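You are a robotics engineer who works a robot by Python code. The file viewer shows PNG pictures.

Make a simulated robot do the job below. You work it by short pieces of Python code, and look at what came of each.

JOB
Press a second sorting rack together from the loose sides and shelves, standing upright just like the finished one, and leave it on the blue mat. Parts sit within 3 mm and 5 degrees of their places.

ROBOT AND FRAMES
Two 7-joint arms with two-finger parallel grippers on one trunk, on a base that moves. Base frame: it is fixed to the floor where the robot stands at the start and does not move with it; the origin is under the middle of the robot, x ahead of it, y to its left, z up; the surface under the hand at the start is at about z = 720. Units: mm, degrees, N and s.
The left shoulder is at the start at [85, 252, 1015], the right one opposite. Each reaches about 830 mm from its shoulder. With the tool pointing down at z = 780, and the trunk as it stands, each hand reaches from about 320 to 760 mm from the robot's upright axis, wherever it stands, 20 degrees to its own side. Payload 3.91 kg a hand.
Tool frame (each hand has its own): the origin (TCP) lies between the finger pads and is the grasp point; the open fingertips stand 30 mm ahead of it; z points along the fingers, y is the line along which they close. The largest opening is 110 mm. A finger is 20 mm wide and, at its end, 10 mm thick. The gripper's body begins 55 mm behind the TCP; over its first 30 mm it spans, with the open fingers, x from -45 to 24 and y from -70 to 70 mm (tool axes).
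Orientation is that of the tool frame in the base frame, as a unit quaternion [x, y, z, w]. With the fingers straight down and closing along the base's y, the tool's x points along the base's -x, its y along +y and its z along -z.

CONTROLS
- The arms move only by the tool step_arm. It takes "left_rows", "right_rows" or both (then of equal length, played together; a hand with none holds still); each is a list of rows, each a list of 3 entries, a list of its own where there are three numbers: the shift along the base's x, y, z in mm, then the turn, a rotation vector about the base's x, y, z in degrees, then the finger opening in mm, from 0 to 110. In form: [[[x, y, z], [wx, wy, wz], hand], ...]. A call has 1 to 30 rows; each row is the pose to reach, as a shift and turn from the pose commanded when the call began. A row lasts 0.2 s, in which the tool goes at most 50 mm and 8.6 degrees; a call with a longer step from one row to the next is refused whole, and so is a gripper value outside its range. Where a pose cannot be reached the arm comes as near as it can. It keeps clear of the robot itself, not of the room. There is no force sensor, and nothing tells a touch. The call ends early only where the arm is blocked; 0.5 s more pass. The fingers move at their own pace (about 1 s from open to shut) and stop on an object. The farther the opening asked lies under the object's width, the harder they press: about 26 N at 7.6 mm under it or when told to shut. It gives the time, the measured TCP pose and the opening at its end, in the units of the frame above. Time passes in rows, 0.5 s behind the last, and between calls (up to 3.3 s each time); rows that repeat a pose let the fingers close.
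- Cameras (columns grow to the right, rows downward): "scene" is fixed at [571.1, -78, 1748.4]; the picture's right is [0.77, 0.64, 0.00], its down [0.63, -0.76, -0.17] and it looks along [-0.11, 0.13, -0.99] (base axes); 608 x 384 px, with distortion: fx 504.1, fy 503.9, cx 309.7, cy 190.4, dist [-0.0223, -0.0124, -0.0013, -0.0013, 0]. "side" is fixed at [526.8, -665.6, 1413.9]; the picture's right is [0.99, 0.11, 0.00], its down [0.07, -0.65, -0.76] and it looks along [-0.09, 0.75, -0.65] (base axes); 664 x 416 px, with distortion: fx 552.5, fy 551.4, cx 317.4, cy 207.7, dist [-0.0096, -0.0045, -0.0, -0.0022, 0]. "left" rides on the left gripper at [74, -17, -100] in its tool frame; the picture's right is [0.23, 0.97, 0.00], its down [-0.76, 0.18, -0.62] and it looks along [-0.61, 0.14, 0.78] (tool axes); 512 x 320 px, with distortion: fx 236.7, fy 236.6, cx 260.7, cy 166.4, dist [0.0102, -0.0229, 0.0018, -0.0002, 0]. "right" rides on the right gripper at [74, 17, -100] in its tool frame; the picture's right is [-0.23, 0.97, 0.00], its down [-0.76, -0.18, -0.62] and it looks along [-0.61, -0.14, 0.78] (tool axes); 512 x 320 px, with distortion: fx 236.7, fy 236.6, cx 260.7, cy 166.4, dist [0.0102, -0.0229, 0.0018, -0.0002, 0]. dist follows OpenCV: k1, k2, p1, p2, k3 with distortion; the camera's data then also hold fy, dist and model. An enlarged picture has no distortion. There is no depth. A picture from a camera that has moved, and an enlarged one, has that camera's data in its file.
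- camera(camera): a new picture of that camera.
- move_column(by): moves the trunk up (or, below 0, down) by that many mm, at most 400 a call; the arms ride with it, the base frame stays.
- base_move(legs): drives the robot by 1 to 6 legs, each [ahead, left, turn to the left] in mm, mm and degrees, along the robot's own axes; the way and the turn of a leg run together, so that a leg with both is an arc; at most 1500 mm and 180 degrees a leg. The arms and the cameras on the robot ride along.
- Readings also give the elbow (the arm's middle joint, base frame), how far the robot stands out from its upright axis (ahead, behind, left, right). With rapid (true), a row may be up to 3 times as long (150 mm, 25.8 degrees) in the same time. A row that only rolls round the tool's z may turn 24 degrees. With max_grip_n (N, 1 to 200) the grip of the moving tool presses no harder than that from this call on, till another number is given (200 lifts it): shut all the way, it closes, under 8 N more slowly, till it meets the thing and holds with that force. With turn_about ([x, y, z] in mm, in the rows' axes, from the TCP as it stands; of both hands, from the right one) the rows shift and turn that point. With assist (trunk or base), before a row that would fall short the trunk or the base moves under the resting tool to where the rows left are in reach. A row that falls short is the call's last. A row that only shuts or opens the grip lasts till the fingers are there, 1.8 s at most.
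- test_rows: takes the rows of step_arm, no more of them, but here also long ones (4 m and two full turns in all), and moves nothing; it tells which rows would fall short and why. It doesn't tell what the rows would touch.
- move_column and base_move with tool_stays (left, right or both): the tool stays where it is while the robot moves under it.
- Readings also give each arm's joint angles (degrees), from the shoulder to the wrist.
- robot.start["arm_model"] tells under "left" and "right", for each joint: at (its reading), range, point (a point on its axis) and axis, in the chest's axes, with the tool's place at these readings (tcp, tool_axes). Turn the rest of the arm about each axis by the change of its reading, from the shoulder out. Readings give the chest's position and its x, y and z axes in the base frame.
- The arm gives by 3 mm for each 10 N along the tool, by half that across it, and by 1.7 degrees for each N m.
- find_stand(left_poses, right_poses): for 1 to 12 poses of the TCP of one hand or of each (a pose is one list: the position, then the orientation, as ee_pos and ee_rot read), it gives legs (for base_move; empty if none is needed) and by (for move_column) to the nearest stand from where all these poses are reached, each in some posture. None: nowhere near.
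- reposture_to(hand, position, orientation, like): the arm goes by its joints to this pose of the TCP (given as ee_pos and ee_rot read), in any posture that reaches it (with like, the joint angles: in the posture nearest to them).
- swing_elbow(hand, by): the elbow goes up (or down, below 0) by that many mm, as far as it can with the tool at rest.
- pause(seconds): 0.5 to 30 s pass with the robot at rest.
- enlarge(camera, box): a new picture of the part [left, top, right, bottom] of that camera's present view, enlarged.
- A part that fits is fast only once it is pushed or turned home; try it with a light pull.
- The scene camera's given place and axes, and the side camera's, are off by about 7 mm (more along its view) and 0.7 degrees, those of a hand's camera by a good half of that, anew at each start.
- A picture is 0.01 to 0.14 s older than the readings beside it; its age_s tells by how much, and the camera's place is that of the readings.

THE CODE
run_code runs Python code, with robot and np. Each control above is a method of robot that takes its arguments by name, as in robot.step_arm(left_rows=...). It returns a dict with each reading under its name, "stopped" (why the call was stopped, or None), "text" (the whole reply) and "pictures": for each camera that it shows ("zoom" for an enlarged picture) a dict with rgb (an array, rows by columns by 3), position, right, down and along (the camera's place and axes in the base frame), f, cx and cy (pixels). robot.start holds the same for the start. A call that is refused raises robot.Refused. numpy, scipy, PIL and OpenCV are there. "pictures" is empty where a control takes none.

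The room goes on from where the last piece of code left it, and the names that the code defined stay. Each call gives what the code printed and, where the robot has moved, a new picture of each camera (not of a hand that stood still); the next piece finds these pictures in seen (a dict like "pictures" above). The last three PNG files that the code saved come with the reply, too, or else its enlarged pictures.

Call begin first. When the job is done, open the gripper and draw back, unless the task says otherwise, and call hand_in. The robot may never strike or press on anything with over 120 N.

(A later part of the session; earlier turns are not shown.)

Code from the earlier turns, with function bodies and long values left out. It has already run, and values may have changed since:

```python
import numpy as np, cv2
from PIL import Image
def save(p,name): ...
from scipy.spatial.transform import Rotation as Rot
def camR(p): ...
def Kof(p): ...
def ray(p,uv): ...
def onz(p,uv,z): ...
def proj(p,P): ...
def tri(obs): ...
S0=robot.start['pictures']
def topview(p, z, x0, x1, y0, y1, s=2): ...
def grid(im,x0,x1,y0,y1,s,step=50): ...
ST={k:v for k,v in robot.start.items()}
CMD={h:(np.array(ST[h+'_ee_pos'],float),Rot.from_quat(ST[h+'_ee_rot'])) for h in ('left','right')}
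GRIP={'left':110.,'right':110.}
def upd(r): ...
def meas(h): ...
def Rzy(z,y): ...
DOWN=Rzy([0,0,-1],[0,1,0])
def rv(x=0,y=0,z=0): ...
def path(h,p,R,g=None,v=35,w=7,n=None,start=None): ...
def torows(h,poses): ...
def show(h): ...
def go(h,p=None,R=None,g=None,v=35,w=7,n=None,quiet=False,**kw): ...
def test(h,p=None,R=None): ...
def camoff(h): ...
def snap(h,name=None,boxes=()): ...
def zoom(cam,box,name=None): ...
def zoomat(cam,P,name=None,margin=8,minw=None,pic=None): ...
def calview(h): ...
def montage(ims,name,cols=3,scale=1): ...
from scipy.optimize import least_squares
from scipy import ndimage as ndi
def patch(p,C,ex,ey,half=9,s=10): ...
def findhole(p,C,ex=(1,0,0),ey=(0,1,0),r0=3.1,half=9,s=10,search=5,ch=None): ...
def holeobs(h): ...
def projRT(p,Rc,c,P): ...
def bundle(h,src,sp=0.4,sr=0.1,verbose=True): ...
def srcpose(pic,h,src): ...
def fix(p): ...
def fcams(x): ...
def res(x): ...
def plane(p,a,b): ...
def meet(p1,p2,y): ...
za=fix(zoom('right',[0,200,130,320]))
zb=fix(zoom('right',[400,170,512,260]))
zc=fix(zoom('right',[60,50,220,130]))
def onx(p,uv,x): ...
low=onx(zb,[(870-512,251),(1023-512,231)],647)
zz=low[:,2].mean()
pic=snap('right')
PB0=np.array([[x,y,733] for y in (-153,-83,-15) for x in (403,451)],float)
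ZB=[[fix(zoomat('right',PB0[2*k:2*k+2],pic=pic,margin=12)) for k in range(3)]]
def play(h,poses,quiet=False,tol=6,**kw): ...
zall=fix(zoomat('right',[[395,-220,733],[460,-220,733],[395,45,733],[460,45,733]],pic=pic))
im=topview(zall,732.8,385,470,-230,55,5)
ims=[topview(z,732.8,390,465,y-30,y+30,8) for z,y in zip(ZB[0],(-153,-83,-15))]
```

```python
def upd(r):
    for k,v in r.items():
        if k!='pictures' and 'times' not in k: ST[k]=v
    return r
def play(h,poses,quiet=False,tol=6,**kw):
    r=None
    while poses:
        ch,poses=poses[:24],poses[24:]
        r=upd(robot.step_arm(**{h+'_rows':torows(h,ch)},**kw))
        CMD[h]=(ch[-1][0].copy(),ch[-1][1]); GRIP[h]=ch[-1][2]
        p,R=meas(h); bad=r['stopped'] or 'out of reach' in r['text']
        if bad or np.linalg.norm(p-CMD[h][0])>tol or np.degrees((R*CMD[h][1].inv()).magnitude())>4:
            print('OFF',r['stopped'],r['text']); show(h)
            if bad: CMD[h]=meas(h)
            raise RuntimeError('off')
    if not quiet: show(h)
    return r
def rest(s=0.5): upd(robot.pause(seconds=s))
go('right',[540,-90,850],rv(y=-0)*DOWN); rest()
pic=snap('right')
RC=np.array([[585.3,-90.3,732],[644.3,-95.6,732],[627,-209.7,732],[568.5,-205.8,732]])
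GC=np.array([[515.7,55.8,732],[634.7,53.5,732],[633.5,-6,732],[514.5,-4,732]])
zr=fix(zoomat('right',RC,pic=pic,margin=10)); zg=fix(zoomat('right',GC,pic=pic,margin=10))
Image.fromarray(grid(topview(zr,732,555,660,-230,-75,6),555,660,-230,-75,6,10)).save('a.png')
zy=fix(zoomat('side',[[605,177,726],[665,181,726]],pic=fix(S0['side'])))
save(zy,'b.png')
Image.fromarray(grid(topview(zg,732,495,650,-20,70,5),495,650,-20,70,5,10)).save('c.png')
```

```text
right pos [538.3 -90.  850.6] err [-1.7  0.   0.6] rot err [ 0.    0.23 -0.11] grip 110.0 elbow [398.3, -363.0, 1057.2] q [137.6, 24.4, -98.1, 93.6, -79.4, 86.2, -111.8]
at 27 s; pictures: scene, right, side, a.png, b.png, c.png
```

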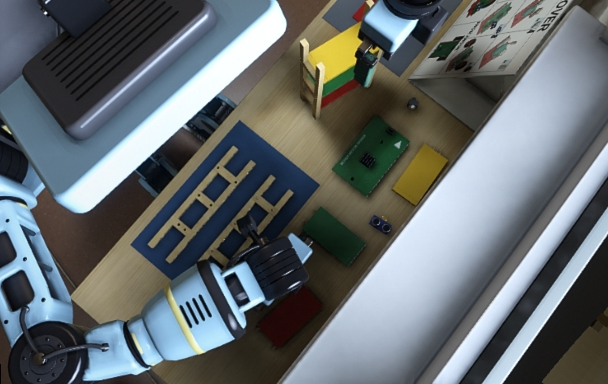

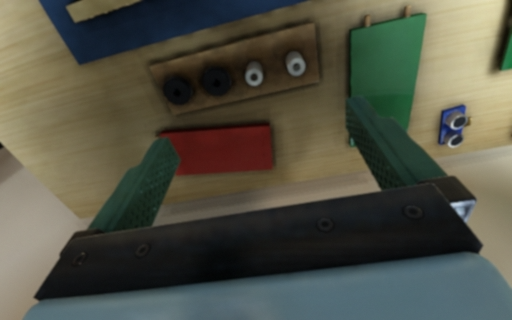

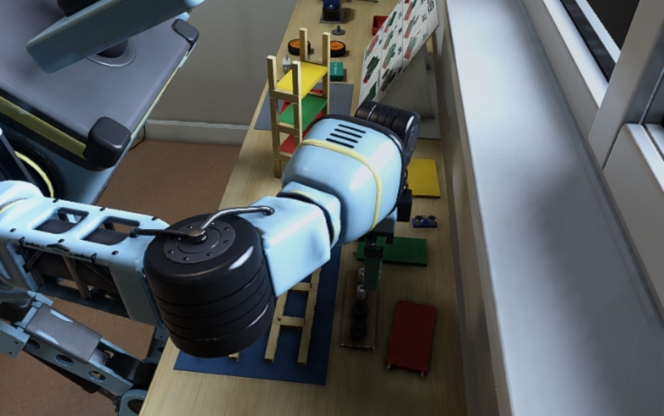

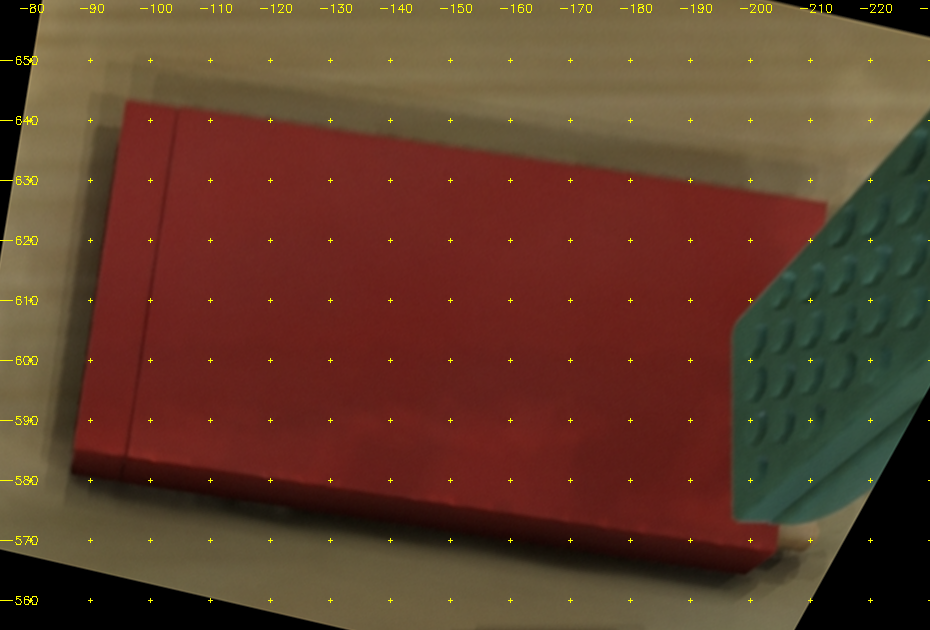

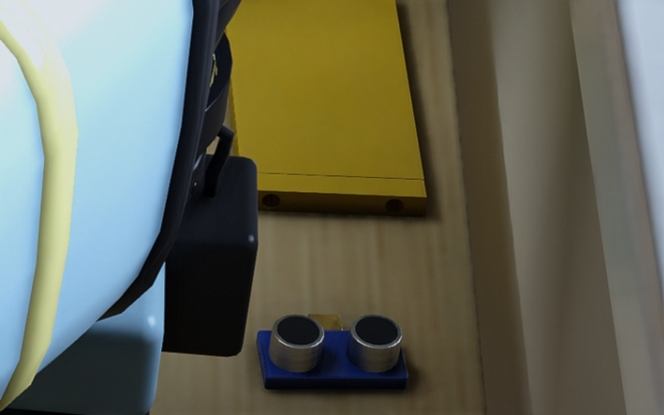

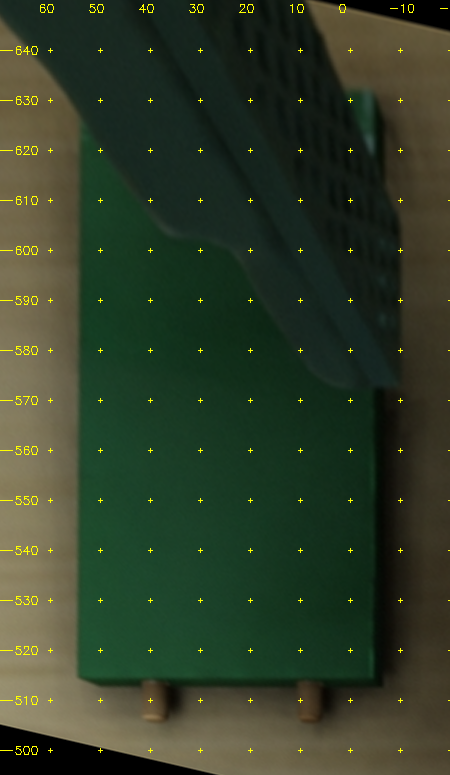

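```python
def lab(p):
    if '_lab' not in p:
        a=(p['rgb']/255.)**0.7*255
        p['_lab']=[ndi.gaussian_filter(a[...,c],1.0) for c in range(3)]
    return p['_lab']
def edgepts(p,A,B,wmm,step=2.5,minc=1.2,mask=None,wch=(1,1,1)):
    # search the strongest edge across the projected segment A-B; returns (t, uv, normal)
    L=np.linalg.norm(B-A); n=max(2,int(L/step)); t=(np.arange(n)+.5)/n; P=A+np.outer(t,B-A)
    dep=(P-p['position'])@np.array(p['along'])
    if dep.min()<10: return []
    uv=proj(p,P); d=uv[-1]-uv[0]
    if np.linalg.norm(d)<3: return []
    d/=np.linalg.norm(d); nn=np.array([-d[1],d[0]]); H,W=p['rgb'].shape[:2]; out=[]; I=lab(p)
    for ti,u,de in zip(t,uv,dep):
        w=max(2.5,wmm*p['f']/de); s=np.arange(-w-1,w+1.01,0.25)
        pts=u+s[:,None]*nn
        if pts[:,0].min()<3 or pts[:,1].min()<3 or pts[:,0].max()>W-4 or pts[:,1].max()>H-4: continue
        if mask is not None and not mask(p,u): continue
        g=0
        for c in range(3):
            v=np.mean([ndi.map_coordinates(I[c],[pts[:,1]+k*d[1],pts[:,0]+k*d[0]],order=1) for k in (-2,0,2)],0)
            g=g+(wch[c]*ndi.gaussian_filter1d(v,2.5,order=1)*4)**2
        g=np.sqrt(g); gw=g*np.exp(-0.5*(s/w)**2*0.7); k=gw[4:-4].argmax()+4
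        while 1<k<len(s)-2 and max(g[k-1],g[k+1])>g[k]: k+=1 if g[k+1]>g[k-1] else -1
        if k<=4 or k>=len(s)-5 or g[k]<minc: continue
        dd=(g[k-1]-g[k+1])/(2*(g[k-1]-2*g[k]+g[k+1])+1e-9)
        out.append((ti,u+(s[k]+dd*0.25)*nn,nn,de/p['f']))
    return out
def pose_add(T,x): return (T[0]+x[:3],rv(*x[3:6])*T[1])
def fitmodel(pics,segf,T0,par0=(),prior=(3,3,3,3,3,3),psd=(),ws=(2,1,0.6),mask=None,verbose=True,Tprior=None,sig=0.15):
    # segf(par,p,T) -> list of (A,B) in the object's frame
    x=np.r_[np.zeros(6),par0]; sd=np.r_[prior,psd]; x0=x.copy()
    for w in ws:
        T=pose_add(T0,x); obs=[]
        for p in pics:
            for si,sg in enumerate(segf(x[6:],p,T)):
                if sg is None: continue
                A,B=[T[0]+T[1].apply(np.array(a,float)) for a in sg]
                e=edgepts(p,A,B,w,mask=mask)
                if e: obs.append((p,si,np.array([a[0] for a in e]),np.array([a[1] for a in e]),e[0][2],np.array([a[3] for a in e])))
        Tf=T
        def res(x):
            T=pose_add(T0,x); o=[]; cache={}
            for p,si,t,uv,nn,sc in obs:
                if id(p) not in cache: cache[id(p)]=(segf(x[6:],p,Tf),camR(p))
                sg,M=cache[id(p)]; A,B=T[0]+T[1].apply(np.array(sg[si],float))
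                o.append(((projRT(p,M,p['position'],A+np.outer(t,B-A))-uv)@nn)*sc/sig)
            o=np.concatenate(o); c=max(1,w/sig/4); o=np.sign(o)*c*np.sqrt(np.log1p((o/c)**2))
            return np.r_[o*0.5,(x-x0)/sd]
        f=least_squares(res,x); x=f.x
    T=pose_add(T0,x); n=len(f.fun)-len(x); cov=np.linalg.inv(f.jac.T@f.jac)
    if verbose: print('fit n',n,'med',round(float(np.median(abs(f.fun[:n]))*2*sig),3),'d',x[:6],'par',x[6:],'sd',np.sqrt(np.diag(cov)))
    fitmodel.obs=obs
    return T,x[6:]
def overlay(p,segs,T,col=(0,255,255),im=None,pts=False,gam=0.7):
    im=(255*(p['rgb']/255.)**gam).astype(np.uint8) if im is None else im
    for sg in segs:
        if sg is None: continue
        P=T[0]+T[1].apply(np.array(sg,float))
        if ((P-p['position'])@np.array(p['along'])).min()<5: continue
        uv=np.clip(proj(p,P),-5000,5000)
        cv2.polylines(im,[(uv*16).round().astype(np.int32)],False,col,1,cv2.LINE_AA,4)
    if pts:
        for o in fitmodel.obs:
            if o[0] is p:
                for u in o[3]: cv2.circle(im,tuple(int(a) for a in u.round()),1,(255,0,255),-1)
    return im
def circ(c,r,ax=2,n=24):
    t=np.linspace(0,2*np.pi,n+1); e=np.eye(3); a,b=[e[i] for i in range(3) if i!=ax]
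    return np.array(c)+r*(np.outer(np.cos(t),a)+np.outer(np.sin(t),b))
def boxedges(lo,hi,p,T,sil=False,trim=1.5):
    c=T[1].inv().apply(p['position']-T[0]); out=[]
    for ax in range(3):
        a,b=[i for i in range(3) if i!=ax]
        for sa in (0,1):
            for sb in (0,1):
                va=(c[a]>hi[a]) if sa else (c[a]<lo[a]); vb=(c[b]>hi[b]) if sb else (c[b]<lo[b])
                A=np.zeros(3); A[a]=(lo,hi)[sa][a]; A[b]=(lo,hi)[sb][b]; B=A.copy(); A[ax]=lo[ax]+trim; B[ax]=hi[ax]-trim
                out.append((A,B) if ((va!=vb) if sil else (va or vb)) else None)
    return out
LAD=[70.6,67.8,140.3,122.6,12.,8.]
def ladsegs(par,p=None,T=None):
    d1,d2,l1,l2,pw,rw=par if len(par) else LAD; i=30-pw; S=[]
    for s in (-1,1):
        S.append(((30*s,-l1+1,0),(30*s,l2-1,0)))
        for a,b in ((-l1,-d1-rw),(-d1+rw,-rw),(rw,d2-rw),(d2+rw,l2)): S.append(((i*s,a+2,0),(i*s,b-2,0)))
        for y in (-l1,l2): S.append(((s*(i+1),y,0),(29*s,y,0)))
        for y in (-d1,0,d2): S.append(((-i+2,y+s*rw,0),(i-2,y+s*rw,0)))
    return S
I3=Rot.identity()
TB,par=fitmodel(ZB[0]+[zall],ladsegs,(np.array([426.4,-79.9,732.8]),rv(z=0.25)),LAD,prior=(2,2,2,.1,.1,2),psd=(1,1,1,1,1,1),ws=(1,0.6))
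print(TB[0],np.degrees(TB[1].as_rotvec()))
ims=[overlay(z,ladsegs(par),TB,pts=True) for z in ZB[0]]
def shelfsegs(par,p,T): t,L=par if len(par) else SH; return boxedges((-30,-t/2,0),(30,t/2,L),p,T)
def flat(hole,u):
    u=np.array(u,float); u/=np.linalg.norm(u); return (np.array(hole,float),Rzy(-u,[0,0,1]))
TR,par=fitmodel([zr],shelfsegs,flat([614.8,-91.6,725],[np.sin(np.radians(8.5)),np.cos(np.radians(8.5)),0]),[10,119.5],prior=(3,3,3,.1,.1,3),psd=(2,2),ws=(3,1.5,0.6))
print(TR[0],TR[1].as_matrix())
ims.append(overlay(zr,shelfsegs(par,zr,TR),TR,pts=True))
montage(ims,'a.png',cols=2)
```

```text
fit n 885 med 0.086 d [0.12 0.02 0.16 0.01 0.04 0.04] par [ 70.64  67.7  140.16 123.15  12.22   8.1 ] sd [0.02 0.05 0.15 0.07 0.1  0.01 0.09 0.09 0.18 0.17 0.03 0.03]
[426.52 -79.88 732.96] [0.01 0.04 0.29]
fit n 210 med 0.041 d [ 1.85 -0.31 -3.41 -0.02  0.03  0.06] par [ 14.42 119.88] sd [0.27 0.06 0.45 0.09 0.1  0.07 0.19 0.25]
[616.65 -91.91 721.59] [[ 0.99  0.   -0.15]
 [-0.15  0.   -0.99]
 [-0.    1.    0.  ]]
at 27 s; pictures: a.png
```

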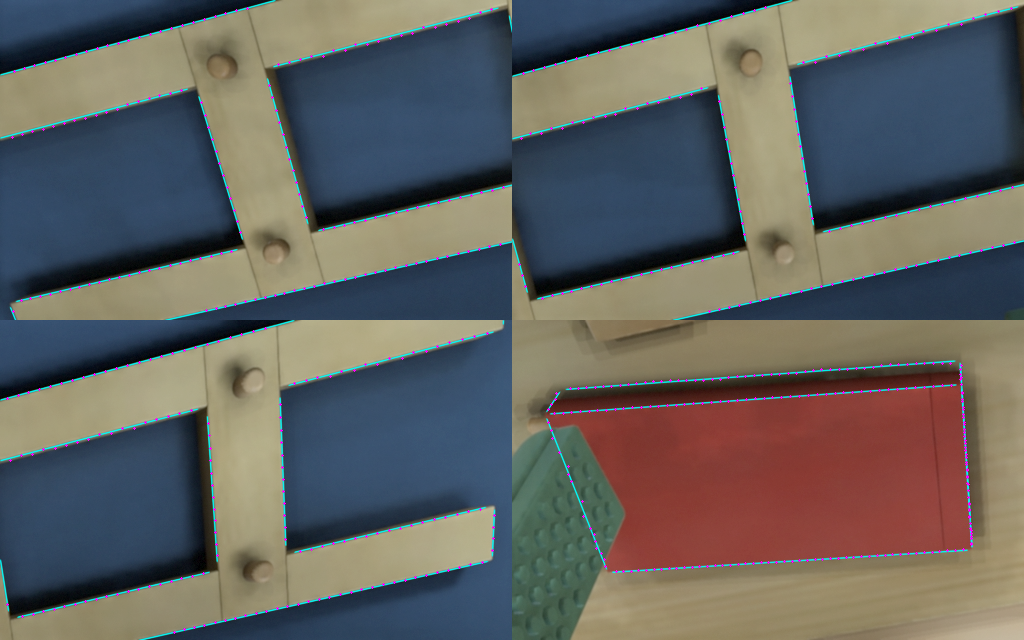

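```python
AM=robot.start['arm_model']
def fk(h,q,chest=None):
    m=AM[h]; R=np.eye(3); t=np.zeros(3); pts=[]
    for i in range(7):
        p=np.array(m['point'][i]); a=np.array(m['axis'][i]); a=a/np.linalg.norm(a); pts.append(R@p+t)
        Ri=Rot.from_rotvec(a*np.radians(q[i]-m['at'][i])).as_matrix()
        t=t+R@(p-Ri@p); R=R@Ri
    pts.append(R@np.array(m['tcp'])+t); Rt=R@np.array(m['tool_axes']).T
    c,C=chest or (np.array(ST['chest position']),np.array(ST['chest axes']).T)
    return np.array(pts)@C.T+c,Rot.from_matrix(C@Rt)
def ik(h,p,R,q0=None,elbow=None,chest=None):
    q0=np.array(ST[h+'_joint angles'] if q0 is None else q0,float); rg=np.array(AM[h]['range'])
    def res(q):
        P,Rq=fk(h,q,chest); o=np.r_[P[-1]-p,np.degrees((Rq*R.inv()).as_rotvec())*3,(q-q0)*0.01]
        return o if elbow is None else np.r_[o,0.03*(P[3,2]-elbow)]
    f=least_squares(res,np.clip(q0,rg[:,0]+.1,rg[:,1]-.1),bounds=(rg[:,0],rg[:,1]))
    P,_=fk(h,f.x,chest); return f.x,np.linalg.norm(f.fun[:6]),P
P,R=fk('right',ST['right_joint angles']); print(P,meas('right')[0])
def graspR(u,th,flip=False):
    # tool pointing down, tilted by th toward horizontal direction u; camera on the u side (or the other if flip)
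    u=np.array(u,float); u/=np.linalg.norm(u); n=np.array([0,0,1.]); t=np.radians(th)
    z=np.sin(t)*u-np.cos(t)*n; x=(np.cos(t)*u+np.sin(t)*n)*(-1 if flip else 1)
    return Rot.from_matrix(np.array([x,np.cross(z,x),z]).T)
RINS=rv(x=45)*rv(z=90)*DOWN
for name,p,R,q7 in (('ins red',[426,-33,800],RINS,150),('ins yel',[426,-172,800],RINS,150),('pick red',[607,-157,750],graspR([.15,.99,0],45),-20),('pick free',[420,-330,750],graspR([0,1,0],45),-20),('pick free2',[540,-330,750],graspR([0,1,0],45),-20),('green0',[560,25,752],DOWN,-100),('green45',[560,25,750],graspR([1,0,0],45,True),-100)):
    for el in (1050,980):
        q0=np.array(ST['right_joint angles']); q0[6]=q7
        q,e,P=ik('right',np.array(p),R,q0,el); print(name,q.round(0),round(e,1),'elbow',P[3].round(0),'wrist',P[5].round(0))
```

```text
[[  87.79 -181.7   996.56]
 [  87.79 -251.7   996.56]
 [ 176.81 -293.   1014.94]
 [ 397.49 -362.08 1056.15]
 [ 461.59 -281.81 1055.04]
 [ 539.31  -88.37 1040.97]
 [ 539.12  -88.33  985.96]
 [ 538.68  -88.32  851.03]] [538.5 -89.9 850.7]
ins red [ 140.   40. -118.  124.  -77.   24.  161.] 0.0 elbow [ 355. -445. 1048.] wrist [ 426. -167.  934.]
ins red [123.  44. -99. 124. -87.  38. 165.] 0.0 elbow [ 347. -462.  980.] wrist [ 426. -167.  934.]
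ins yel [ 149.   63. -129.  125.  -53.   35.  123.] 0.0 elbow [ 254. -537. 1046.] wrist [ 426. -306.  934.]
ins yel [121.  68. -96. 125. -67.  46. 134.] 0.0 elbow [ 240. -549.  980.] wrist [ 426. -306.  934.]
pick red [ 139.   37. -132.   85.  -18.   35.  -83.] 0.0 elbow [ 364. -435. 1041.] wrist [ 587. -290.  884.]
pick red [ 123.   44. -106.   85.  -49.   43.  -64.] 0.0 elbow [ 348. -461.  977.] wrist [ 587. -290.  884.]
pick free [ 159.   80. -147.  112.  -43.   52.  -88.] 0.0 elbow [ 164. -576. 1016.] wrist [ 420. -464.  884.]
pick free [ 118.   84. -101.  112.  -51.   57.  -82.] 0.0 elbow [ 151. -580.  981.] wrist [ 420. -464.  884.]
pick free2 [ 146.   57. -141.   85.  -19.   55. -103.] 0.0 elbow [ 281. -521. 1042.] wrist [ 540. -464.  884.]
pick free2 [ 122.   65. -104.   85.  -42.   63.  -88.] 0.0 elbow [ 256. -540.  978.] wrist [ 540. -464.  884.]
green0 [ 137.    0. -118.   73.  -70.   68. -114.] 0.0 elbow [ 417. -227. 1048.] wrist [560.  25. 942.]
green0 [ 124.    4.  -97.   73.  -90.   83. -111.] 0.0 elbow [ 422. -248.  981.] wrist [560.  25. 942.]
green45 [ 138.    2. -122.  102. -132.   70.  -63.] 0.0 elbow [ 417. -236. 1049.] wrist [426.  25. 884.]
green45 [ 125.    8. -108.  102. -141.   81.  -74.] 0.0 elbow [ 421. -268.  980.] wrist [426.  25. 884.]
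at 27 s; pictures: none, as the robot has not moved
```

```python
def fingersegs(g):
    S=[]
    for s in (-1,1):
        y=s*g/2; S+=[[(-10,y,-30),(-10,y,30),(10,y,30),(10,y,-30)],[(10,y,30),(10,y+s*10,30),(10,y+s*10,0)]]
    return S
f1=fix(zoom('right',[125,125,210,178])); f2=fix(zoom('right',[325,85,410,138]))
ims=[overlay(f,fingersegs(110),f['T']) for f in (f1,f2)]
go('right',[560,20,850],rv(y=-10)*DOWN,g=85); rest()
pic=snap('right'); zg=fix(zoomat('right',GC,pic=pic,margin=8))
TG,par=fitmodel([zg],shelfsegs,flat([634,24.5,724.5],[1,0,0]),[10,119.8],prior=(3,3,1,.1,.1,3),psd=(.3,2),ws=(3,1.5,0.6))
print(TG[0],TG[1].as_matrix())
ims.append(overlay(zg,shelfsegs(par,zg,TG),TG,pts=True)); montage(ims,'a.png',cols=2)
```

```text
right pos [560.8  18.5 851. ] err [ 0.8 -1.5  1. ] rot err [-0.09 -0.1  -0.24] grip 85.1 elbow [418.4, -266.6, 1060.0] q [137.9, 7.8, -99.0, 83.5, -87.2, 81.7, -104.4]
fit n 117 med 0.036 d [ 1.5   2.44 -0.63 -0.01 -0.   -0.21] par [  9.98 119.43] sd [0.21 0.07 0.29 0.1  0.1  0.06 0.29 0.23]
[635.5   26.94 723.87] [[-0. -0. -1.]
 [-1.  0.  0.]
 [ 0.  1. -0.]]
at 29 s; pictures: scene, right, side, a.png
```

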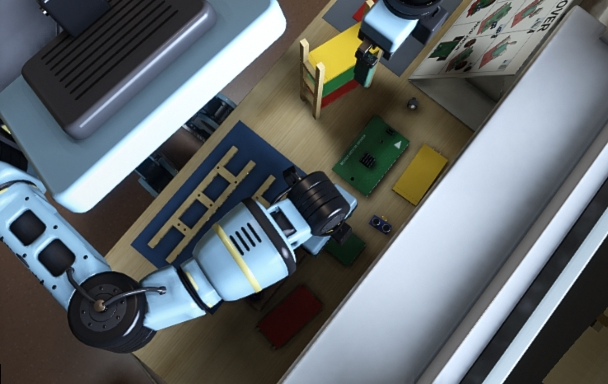

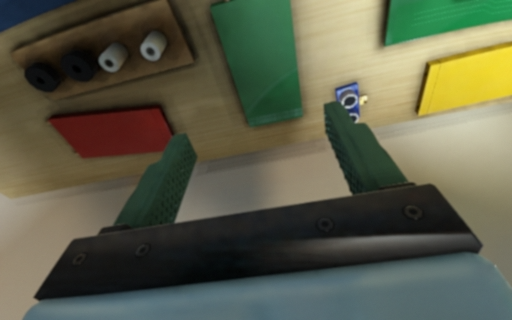

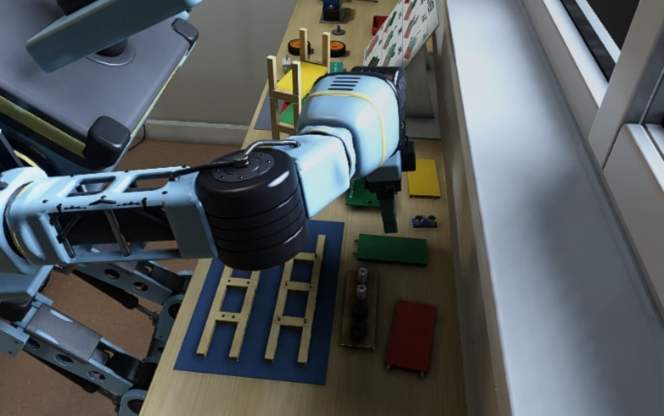

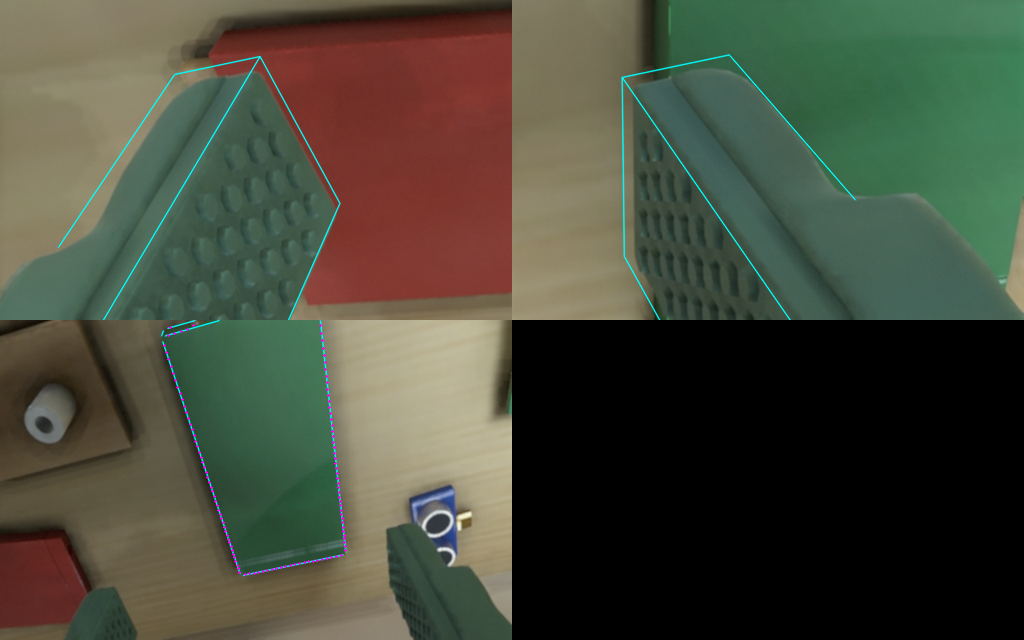

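```python
SH=[10.,119.7]
def tcp_for(tip,R): return np.array(tip,float)-30*R.apply([0,0,1])
Rg=rv(z=-0.2)*rv(y=-10)*DOWN
pg=tcp_for([575.7,26.8,722.6],Rg)
go('right',pg+[0,0,25],Rg,v=25); go('right',pg,Rg,v=8); rest()
pic=snap('right'); zg=fix(zoomat('right',GC,pic=pic,margin=8))
TG,par=fitmodel([zg],shelfsegs,TG,SH,prior=(3,3,2,.1,.1,3),psd=(.01,.01),ws=(3,1.5,0.6))
print(TG[0], 'tip',zg['T'][0]+zg['T'][1].apply([0,0,30]))
zs=fix(zoomat('side',[[575,-30,720],[575,80,760]],pic=fix(S0['side']),name='a.png'))
```

```text
right pos [572.6  25.8 777. ] err [ 2.11 -1.02 -0.14] rot err [ 0.02 -0.21 -0.03] grip 85.1 elbow [419.4, -254.0, 1021.7] q [130.9, 5.3, -102.8, 79.7, -92.8, 76.1, -104.5]
right pos [571.7  26.9 752.2] err [1.21 0.08 0.06] rot err [-0.09 -0.21 -0.04] grip 85.1 elbow [424.6, -250.4, 1007.8] q [128.6, 4.8, -104.2, 79.0, -94.7, 74.2, -104.0]
fit n 160 med 0.062 d [ 0.88 -0.   -1.15 -0.04  0.06  0.02] par [ 10.  119.7] sd [0.09 0.08 0.1  0.09 0.07 0.06 0.01 0.01]
[636.38  26.93 722.72] tip [576.6   26.69 721.89]
at 31 s; pictures: scene, right, side, a.png
```

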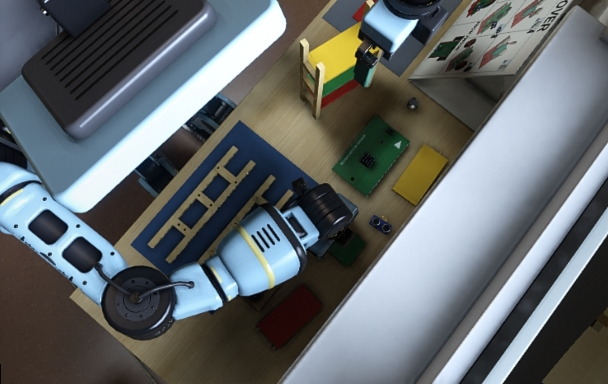

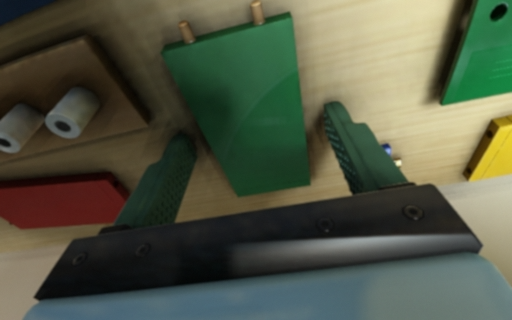

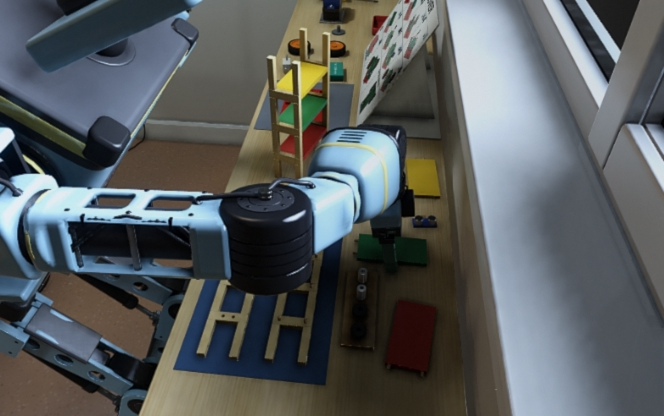

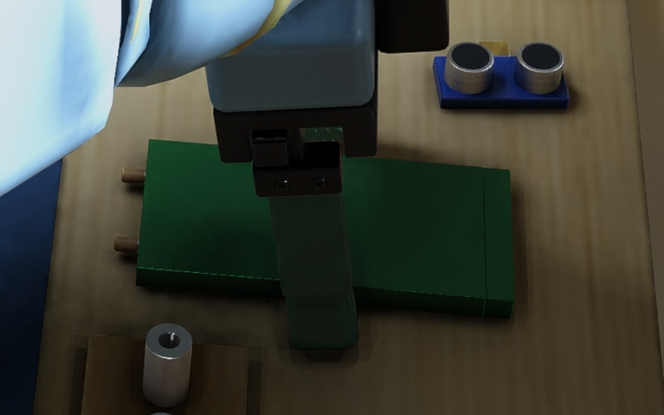

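```python
def grip(h,g,**kw):
    r=upd(robot.step_arm(**{h+'_rows':[[[0,0,0],[0,0,0],float(g)]]},**kw)); GRIP[h]=g; show(h); return r
def rel(T,Tt): return (Tt[1].inv().apply(T[0]-Tt[0]),Tt[1].inv()*T[1])
def comp(Tt,Tr): return (Tt[0]+Tt[1].apply(Tr[0]),Tt[1]*Tr[1])
def inv(T): return (-T[1].inv().apply(T[0]),T[1].inv())
def pr(T,n=''): print(n,T[0],np.degrees(T[1].as_rotvec()))
GH=rel(TG,zg['T'])
grip('right',64); grip('right',0)
go('right',CMD['right'][0]+[0,0,15],v=8); go('right',CMD['right'][0]+[-30,0,60],v=20)
pic=snap('right'); fp=fix(pic); T=comp(fp['T'],GH)
def corners(T,lo=(-30,-5,0),hi=(30,5,119.7)): return T[0]+T[1].apply([[x,y,z] for x in (lo[0],hi[0]) for y in (lo[1],hi[1]) for z in (lo[2],hi[2])])
zg=fix(zoomat('right',corners(T),pic=fp,margin=8))
T2,par=fitmodel([zg],shelfsegs,T,SH,prior=(3,3,2,3,3,3),psd=(.01,.01),ws=(3,1.5,0.6))
pr(GH);GH=rel(T2,zg['T']);pr(GH)
Image.fromarray(overlay(zg,shelfsegs(SH,zg,T2),T2,pts=True)).save('a.png')
```

```text
right pos [571.9  26.8 752.7] err [ 1.41 -0.02  0.56] rot err [ 0.02 -0.21 -0.03] grip 64.2 elbow [424.6, -250.4, 1007.8] q [128.6, 4.9, -104.2, 79.1, -94.7, 74.2, -104.0]
right pos [571.4  27.4 752.6] err [0.91 0.58 0.46] rot err [ 0.02 -0.21 -0.03] grip 58.8 elbow [424.6, -250.4, 1007.8] q [128.6, 4.8, -104.1, 79.1, -94.8, 74.2, -103.9]
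right pos [570.2  28.6 767.6] err [-0.29  1.78  0.46] rot err [ 0.02 -0.21 -0.03] grip 58.8 elbow [420.5, -254.8, 1013.2] q [129.8, 5.0, -103.2, 79.5, -93.8, 75.4, -104.1]
right pos [538.9  28.3 827.4] err [-1.59  1.48  0.26] rot err [ 0.02 -0.21 -0.03] grip 58.8 elbow [417.9, -264.4, 1052.8] q [135.7, 7.2, -100.0, 87.6, -89.9, 80.0, -99.4]
fit n 160 med 0.052 d [ 0.45 -0.41 -0.34 -0.03  0.08  0.03] par [ 10.  119.7] sd [0.09 0.08 0.1  0.25 0.12 0.06 0.01 0.01]
 [-58.98   0.48  39.76] [-76.73  76.8  -64.14]
 [-59.36   0.07  40.17] [-76.76  76.9  -64.09]
at 35 s; pictures: scene, right, side, a.png
```

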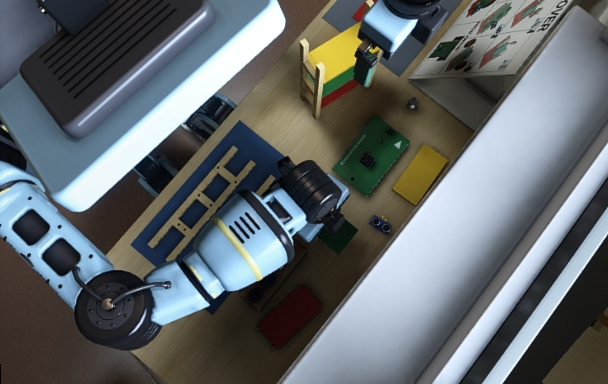

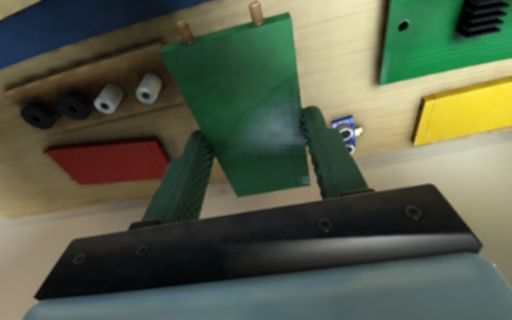

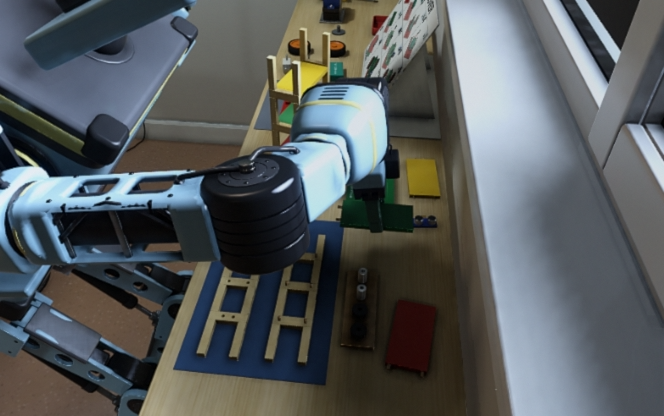

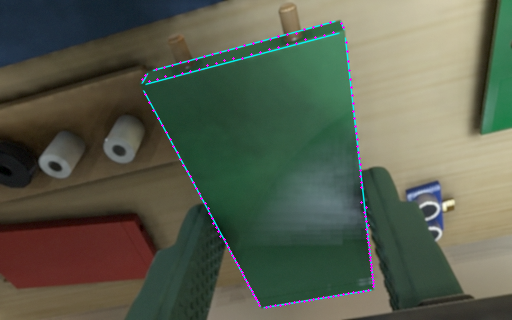

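```python
for name,tip,u,th,q7 in (('-y 440',[440,-335,728],[0,-1,0],45,130),('-y 550',[550,-335,728],[0,-1,0],45,130),('-y 550 40',[550,-335,728],[0,-1,0],35,130),('+x',[480,-325,728],[1,0,0],45,100),('+x-y',[480,-325,728],[1,-1,0],45,100),('+x+y',[480,-325,728],[1,1,0],45,0)):
    R=graspR(u,th)
    for el in (1050,980):
        q0=np.array(ST['right_joint angles']); q0[6]=q7
        q,e,P=ik('right',tcp_for(tip,R),R,q0,el); print(name,q.round(0),round(e,1),'elbow',P[3].round(0),'wrist',P[5].round(0))
```

```text
-y 440 [ 140.   36. -129.  119. -102.  102.  172.] 0.0 elbow [ 368. -429. 1050.] wrist [ 440. -179.  884.]
-y 440 [ 126.   42. -112.  119. -110.  115.  168.] 0.0 elbow [ 353. -456.  990.] wrist [ 440. -179.  884.]
-y 550 [ 139.   27. -130.   94. -100.   96.  154.] 0.0 elbow [ 391. -385. 1050.] wrist [ 550. -179.  884.]
-y 550 [ 124.   34. -107.   94. -115.  111.  149.] 0.0 elbow [ 379. -417.  981.] wrist [ 550. -179.  884.]
-y 550 40 [ 139.   34. -125.   96.  -99.   92.  151.] 0.0 elbow [ 374. -419. 1050.] wrist [ 550. -209.  908.]
-y 550 40 [ 123.   40. -102.   96. -113.  106.  147.] 0.0 elbow [ 362. -443.  981.] wrist [ 550. -209.  908.]
+x [ 152.   74. -147.  141. -163.   57.   94.] 0.0 elbow [ 196. -568. 1025.] wrist [ 325. -325.  884.]
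+x [ 120.   80. -112.  141. -160.   60.   83.] 0.0 elbow [ 172. -575.  981.] wrist [ 325. -325.  884.]
+x-y [ 142.   45. -134.  134. -136.   93.  142.] 0.0 elbow [ 334. -473. 1049.] wrist [ 370. -215.  884.]
+x-y [ 124.   53. -113.  134. -143.  103.  130.] 0.0 elbow [ 310. -502.  981.] wrist [ 370. -215.  884.]
+x+y [ 159.   88. -147.  124.  -90.   26.  -17.] 0.1 elbow [ 124. -585.  994.] wrist [ 370. -435.  884.]
+x+y [ 121.   89. -108.  124.  -90.   27.  -17.] 0.0 elbow [ 121. -585.  988.] wrist [ 370. -435.  884.]
at 35 s; pictures: none, as the robot has not moved
```

```python
Rp=rv(z=-35)*Rg
pp=tcp_for([440,-325,722.6],Rp)
go('right',pp+[0,0,75],Rp,v=30); go('right',pp+[0,0,12],v=20); rest()
pic=snap('right','a.png'); fp=fix(pic); print(corners(comp(fp['T'],GH)))
```

```text
right pos [ 435.4 -320.2  828.7] err [-0.34  1.8   1.56] rot err [ 0.13 -0.16 -0.2 ] grip 58.8 elbow [230.0, -551.4, 1037.7] q [145.8, 69.0, -108.4, 130.5, -94.5, 86.6, -83.8]
right pos [ 436.1 -322.6  765.9] err [ 0.36 -0.6   1.76] rot err [-0.02 -0.23 -0.1 ] grip 58.8 elbow [235.5, -551.4, 1020.6] q [137.4, 68.2, -112.5, 129.3, -104.3, 79.4, -81.9]
[[ 507.28 -335.19  731.64]
 [ 409.53 -266.1   732.08]
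 [ 507.31 -335.21  741.64]
 [ 409.56 -266.12  742.08]
 [ 472.64 -384.18  731.62]
 [ 374.9  -315.09  732.06]
 [ 472.67 -384.21  741.62]
 [ 374.93 -315.12  742.06]]
at 40 s; pictures: scene, right, side, a.png
```

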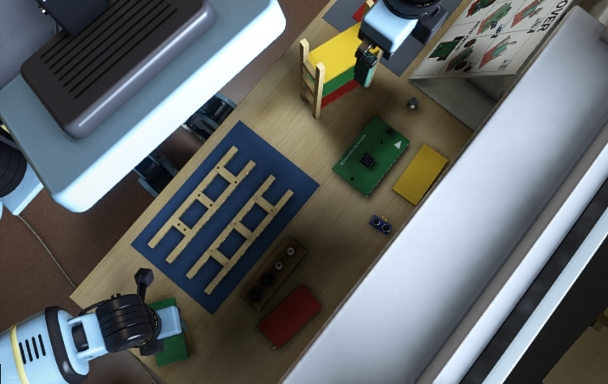

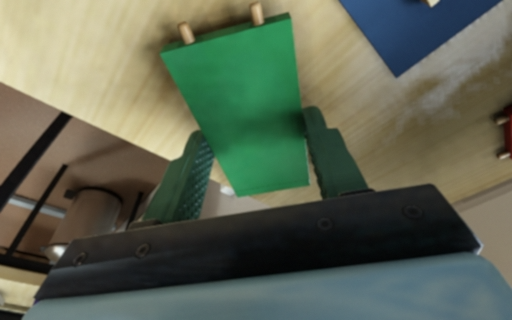

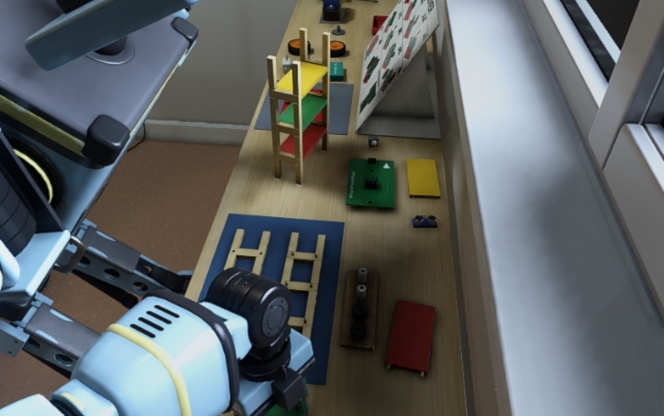

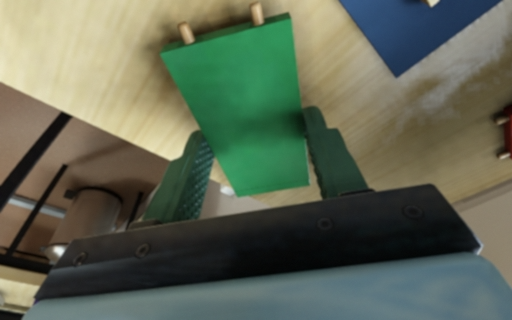

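```python
go('right',pp+[0,0,-1.0],v=5); rest(); grip('right',85)
go('right',pp+[0,0,90],v=25)
for yaw in (0,-10,-20):
  for th in (30,45):
    for flip in (False,True):
        R=graspR(rv(z=yaw).apply([0,1,0]),th,flip)
        q0=np.array([140,10,-110,50,-60,50,-40 if not flip else 120.])
        q,e,P=ik('right',tcp_for([632,225,727],R),R,q0,1030); print(yaw,th,flip,q.round(0),round(e,1),'elbow',P[3].round(0),'wrist',P[5].round(0))
```

```text
right pos [ 437.3 -322.2  752. ] err [ 1.56 -0.2   0.86] rot err [-0.1  -0.09 -0.11] grip 58.8 elbow [243.3, -547.6, 1013.7] q [135.5, 67.6, -113.1, 128.9, -106.3, 78.0, -81.1]
right pos [ 437.2 -322.2  752.3] err [ 1.46 -0.2   1.16] rot err [-0.02 -0.23 -0.1 ] grip 85.0 elbow [243.3, -547.6, 1013.7] q [135.5, 67.6, -113.1, 129.0, -106.3, 78.0, -81.2]
right pos [ 436.7 -319.4  844. ] err [0.96 2.6  1.86] rot err [ 0.01 -0.12 -0.1 ] grip 85.0 elbow [226.8, -551.8, 1040.6] q [143.1, 68.9, -104.8, 129.8, -94.1, 88.1, -84.3]
0 30 False [116. -23. -91.  22. -73.  59. -52.] 16.6 elbow [377. -94. 956.] wrist [612. 102. 915.]
0 30 True [116. -23. -91.  22. -73.  59. 128.] 16.5 elbow [377. -94. 956.] wrist [612. 102. 915.]
0 45 False [ 115.  -23. -104.   15.  -41.   54.  -70.] 1.7 elbow [375. -95. 943.] wrist [630.  69. 883.]
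0 45 True [ 115.  -23. -105.   15.  -39.   54.  110.] 1.6 elbow [375. -95. 944.] wrist [630.  69. 883.]
-10 30 False [116. -23. -92.  24. -77.  57. -39.] 7.2 elbow [377. -94. 957.] wrist [605. 111. 916.]
-10 30 True [116. -23. -92.  24. -77.  57. 141.] 7.1 elbow [377. -94. 957.] wrist [605. 111. 916.]
-10 45 False [ 130.  -22. -146.   39.   12.   33.  -71.] 0.0 elbow [ 391. -113. 1006.] wrist [605.  72. 883.]
-10 45 True [ 130.  -22. -146.   39.   13.   33.  108.] 0.0 elbow [ 390. -112. 1007.] wrist [605.  72. 883.]
-20 30 False [ 120.  -23. -105.   28.  -69.   51.  -24.] 0.6 elbow [380. -95. 969.] wrist [594. 121. 917.]
-20 30 True [ 120.  -23. -106.   28.  -68.   51.  156.] 0.6 elbow [380. -95. 970.] wrist [594. 121. 917.]
-20 45 False [ 132.  -18. -136.   50.  -15.   20.  -45.] 0.0 elbow [ 398. -131. 1019.] wrist [579.  79. 883.]
-20 45 True [ 132.  -18. -137.   50.  -13.   20.  134.] 0.0 elbow [ 398. -130. 1020.] wrist [579.  79. 883.]
at 43 s; pictures: scene, right, side
```

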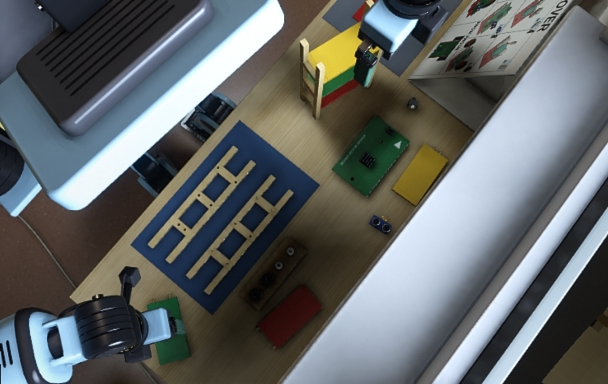

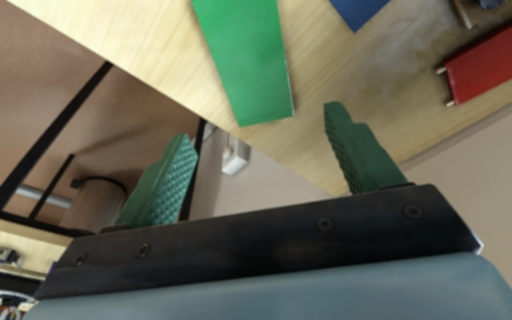

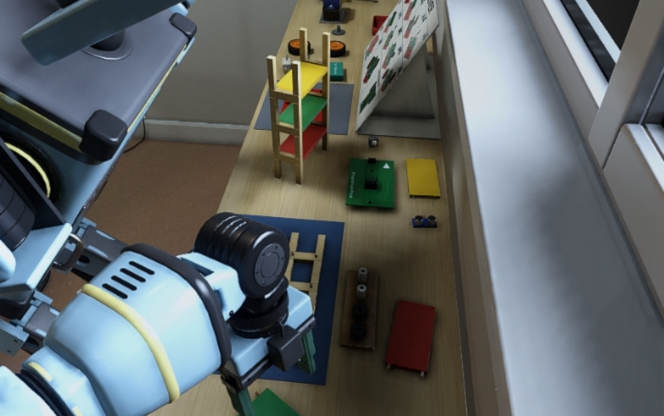

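```python
TG=comp((pp,Rp),GH)
go('right',[470,-180,880],DOWN)
r=upd(robot.base_move(legs=[[0,130,0]])); print(r['text'])
for h in CMD: CMD[h]=meas(h)
```

```text
right pos [ 469.4 -180.7  878.9] err [-0.6 -0.7 -1.1] rot err [ 0.11 -0.    0.11] grip 85.0 elbow [342.0, -461.2, 1074.5] q [139.7, 43.6, -96.9, 115.0, -79.2, 88.4, -109.5]
time_s: 46.2
left_ee_pos: [472.4, 361.0, 1148.3]
left_ee_rot: [0.0, 1.0, 0.0, 0.0]
left_gripper_width: 109.8
left_joint angles: [167.9, 38.7, -93.6, 86.2, 123.5, -114.3, 53.8]
left_elbow: [290.3, 564.1, 1198.0]
right_ee_pos: [470.8, -50.2, 878.3]
right_ee_rot: [-0.001, 1.0, 0.001, 0.001]
right_gripper_width: 85.0
right_joint angles: [139.7, 43.7, -96.9, 115.1, -79.2, 88.4, -109.4]
right_elbow: [337.3, -329.1, 1071.7]
trunk travel left (down, up): [-269.0, 245.0]
robot x, y, heading: [1.4, 127.7, 0.2]
stands out: [525.0, 319.0, 506.0, 528.0]
chest position: [69.2, 129.0, 1021.0]
chest axes: [[0.817, 0.0015, -0.5766], [-0.0014, 1.0, 0.0006], [0.5766, 0.0003, 0.817]]
at 46 s; pictures: scene, right, left, side
```

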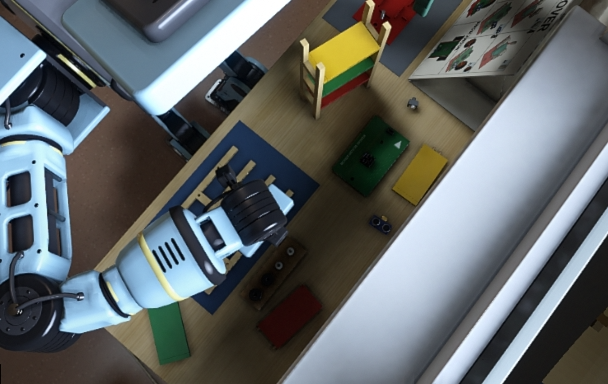

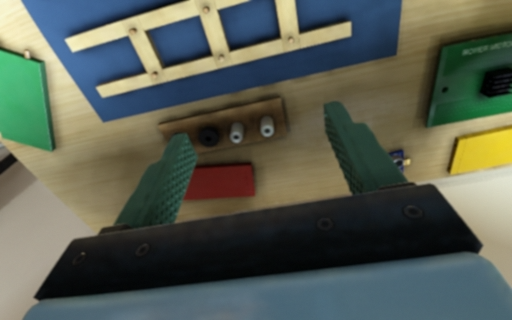

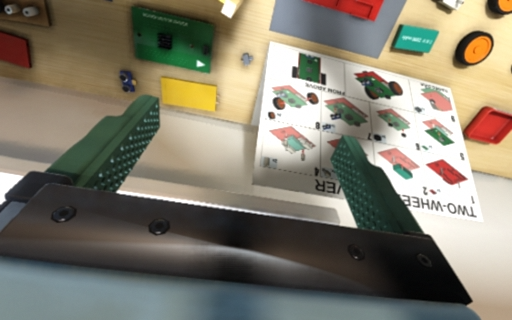

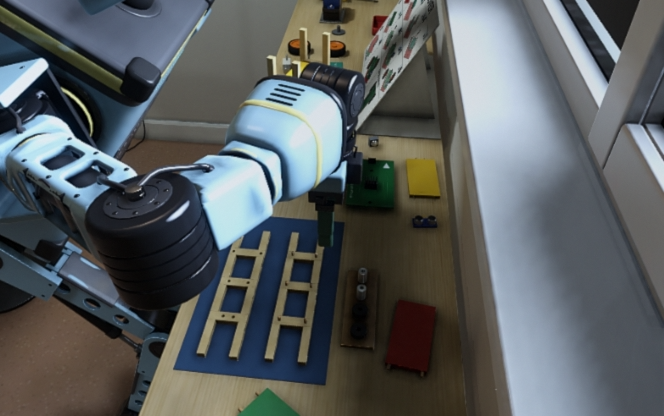

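```python
Ry=graspR(rv(z=-8).apply([0,1,0]),40)
go('right',[520,40,860],rv(z=-98)*DOWN)
go('right',tcp_for([580,200,800],Ry),Ry,g=88); rest()
TY=flat([634.9,179,724],-np.array([-5.7,118.5,0]))
pic=snap('right'); fp=fix(pic); zy=fix(zoomat('right',corners(TY),pic=fp,margin=8))
TY,par=fitmodel([zy],shelfsegs,TY,SH,prior=(3,3,2,.1,.1,3),psd=(.01,.01),ws=(4,2,1,0.6))
print(TY[0],TY[1].as_matrix()); Image.fromarray(overlay(zy,shelfsegs(SH,zy,TY),TY,pts=True)).save('a.png')
```

```text
right pos [520.2  41.5 858.3] err [ 0.2  1.5 -1.7] rot err [-0.14  0.33 -0.28] grip 85.0 elbow [391.2, -239.5, 1081.0] q [140.8, 25.3, -102.2, 98.1, -76.8, 82.9, -11.2]
right pos [576.8 182.1 823.9] err [-0.52  1.2   0.92] rot err [-0.13 -0.05 -0.13] grip 87.6 elbow [405.9, -209.0, 981.1] q [121.1, 20.2, -90.7, 86.5, -80.8, 49.5, -20.5]
fit n 184 med 0.072 d [ 2.65  1.86 -0.36  0.   -0.04  0.53] par [ 10.  119.7] sd [0.08 0.09 0.23 0.09 0.1  0.06 0.01 0.01]
[637.55 180.86 723.64] [[-1.   -0.   -0.06]
 [-0.06 -0.    1.  ]
 [-0.    1.    0.  ]]
at 52 s; pictures: scene, right, side, a.png
```

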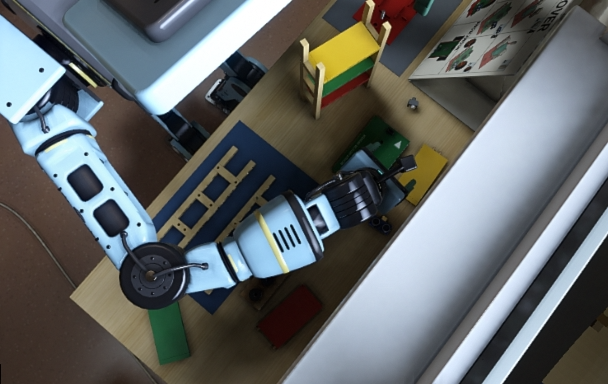

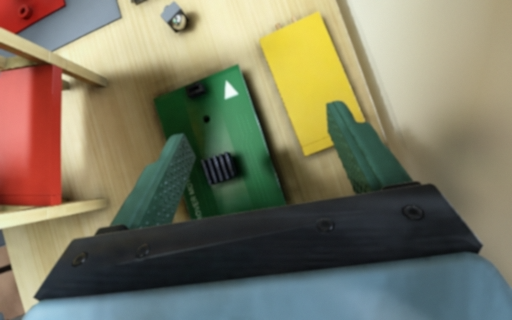

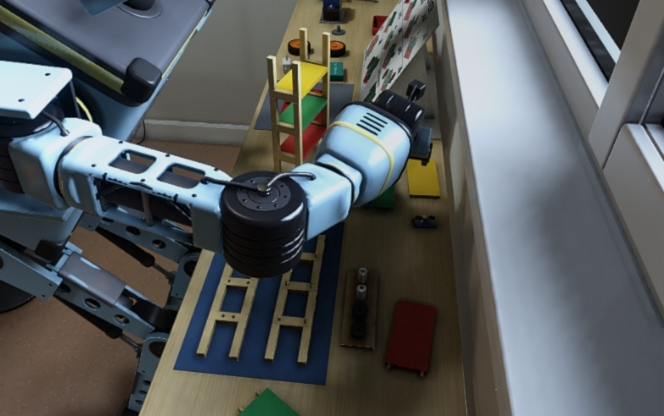

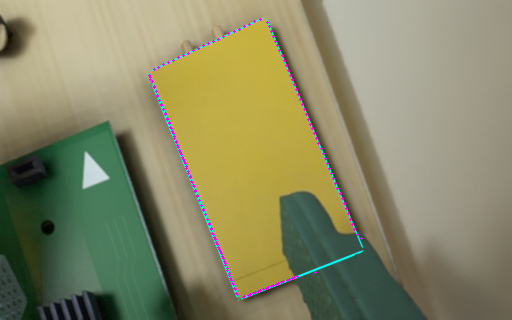

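```python
Ry=graspR(rv(z=-10).apply([0,1,0]),40)
py=tcp_for([633.5,236,726.7],Ry)
go('right',py+[-25,0,45],Ry,g=80,v=20); go('right',py+[-6,0,25],v=8); rest()
pic=snap('right'); fp=fix(pic); zy=fix(zoomat('right',corners(TY),pic=fp,margin=8))
TY,par=fitmodel([zy],shelfsegs,TY,SH,prior=(3,3,2,.1,.1,3),psd=(.01,.01),ws=(2,1,0.6))
print(TY[0], 'tip',zy['T'][0]+zy['T'][1].apply([0,0,30]))
zs=zoom('side',[380,120,490,225],'a.png')
```

```text
right pos [601.9 215.4 795.9] err [-3.25 -1.61  1.22] rot err [ 0.01  0.02 -0.01] grip 79.7 elbow [413.0, -163.6, 966.5] q [118.2, 12.4, -91.0, 75.2, -81.6, 47.8, -22.6]
right pos [622.9 216.9 775.8] err [-1.25 -0.11  1.12] rot err [ 0.01  0.02 -0.01] grip 79.7 elbow [412.6, -147.5, 952.3] q [115.6, 9.6, -89.8, 67.2, -79.5, 48.7, -29.7]
fit n 126 med 0.044 d [ 0.24 -0.6   0.18 -0.01 -0.   -0.12] par [ 10.  119.7] sd [0.08 0.08 0.19 0.09 0.1  0.06 0.01 0.01]
[637.79 180.26 723.82] tip [626.66 236.37 753.36]
at 55 s; pictures: scene, right, side, a.png
```

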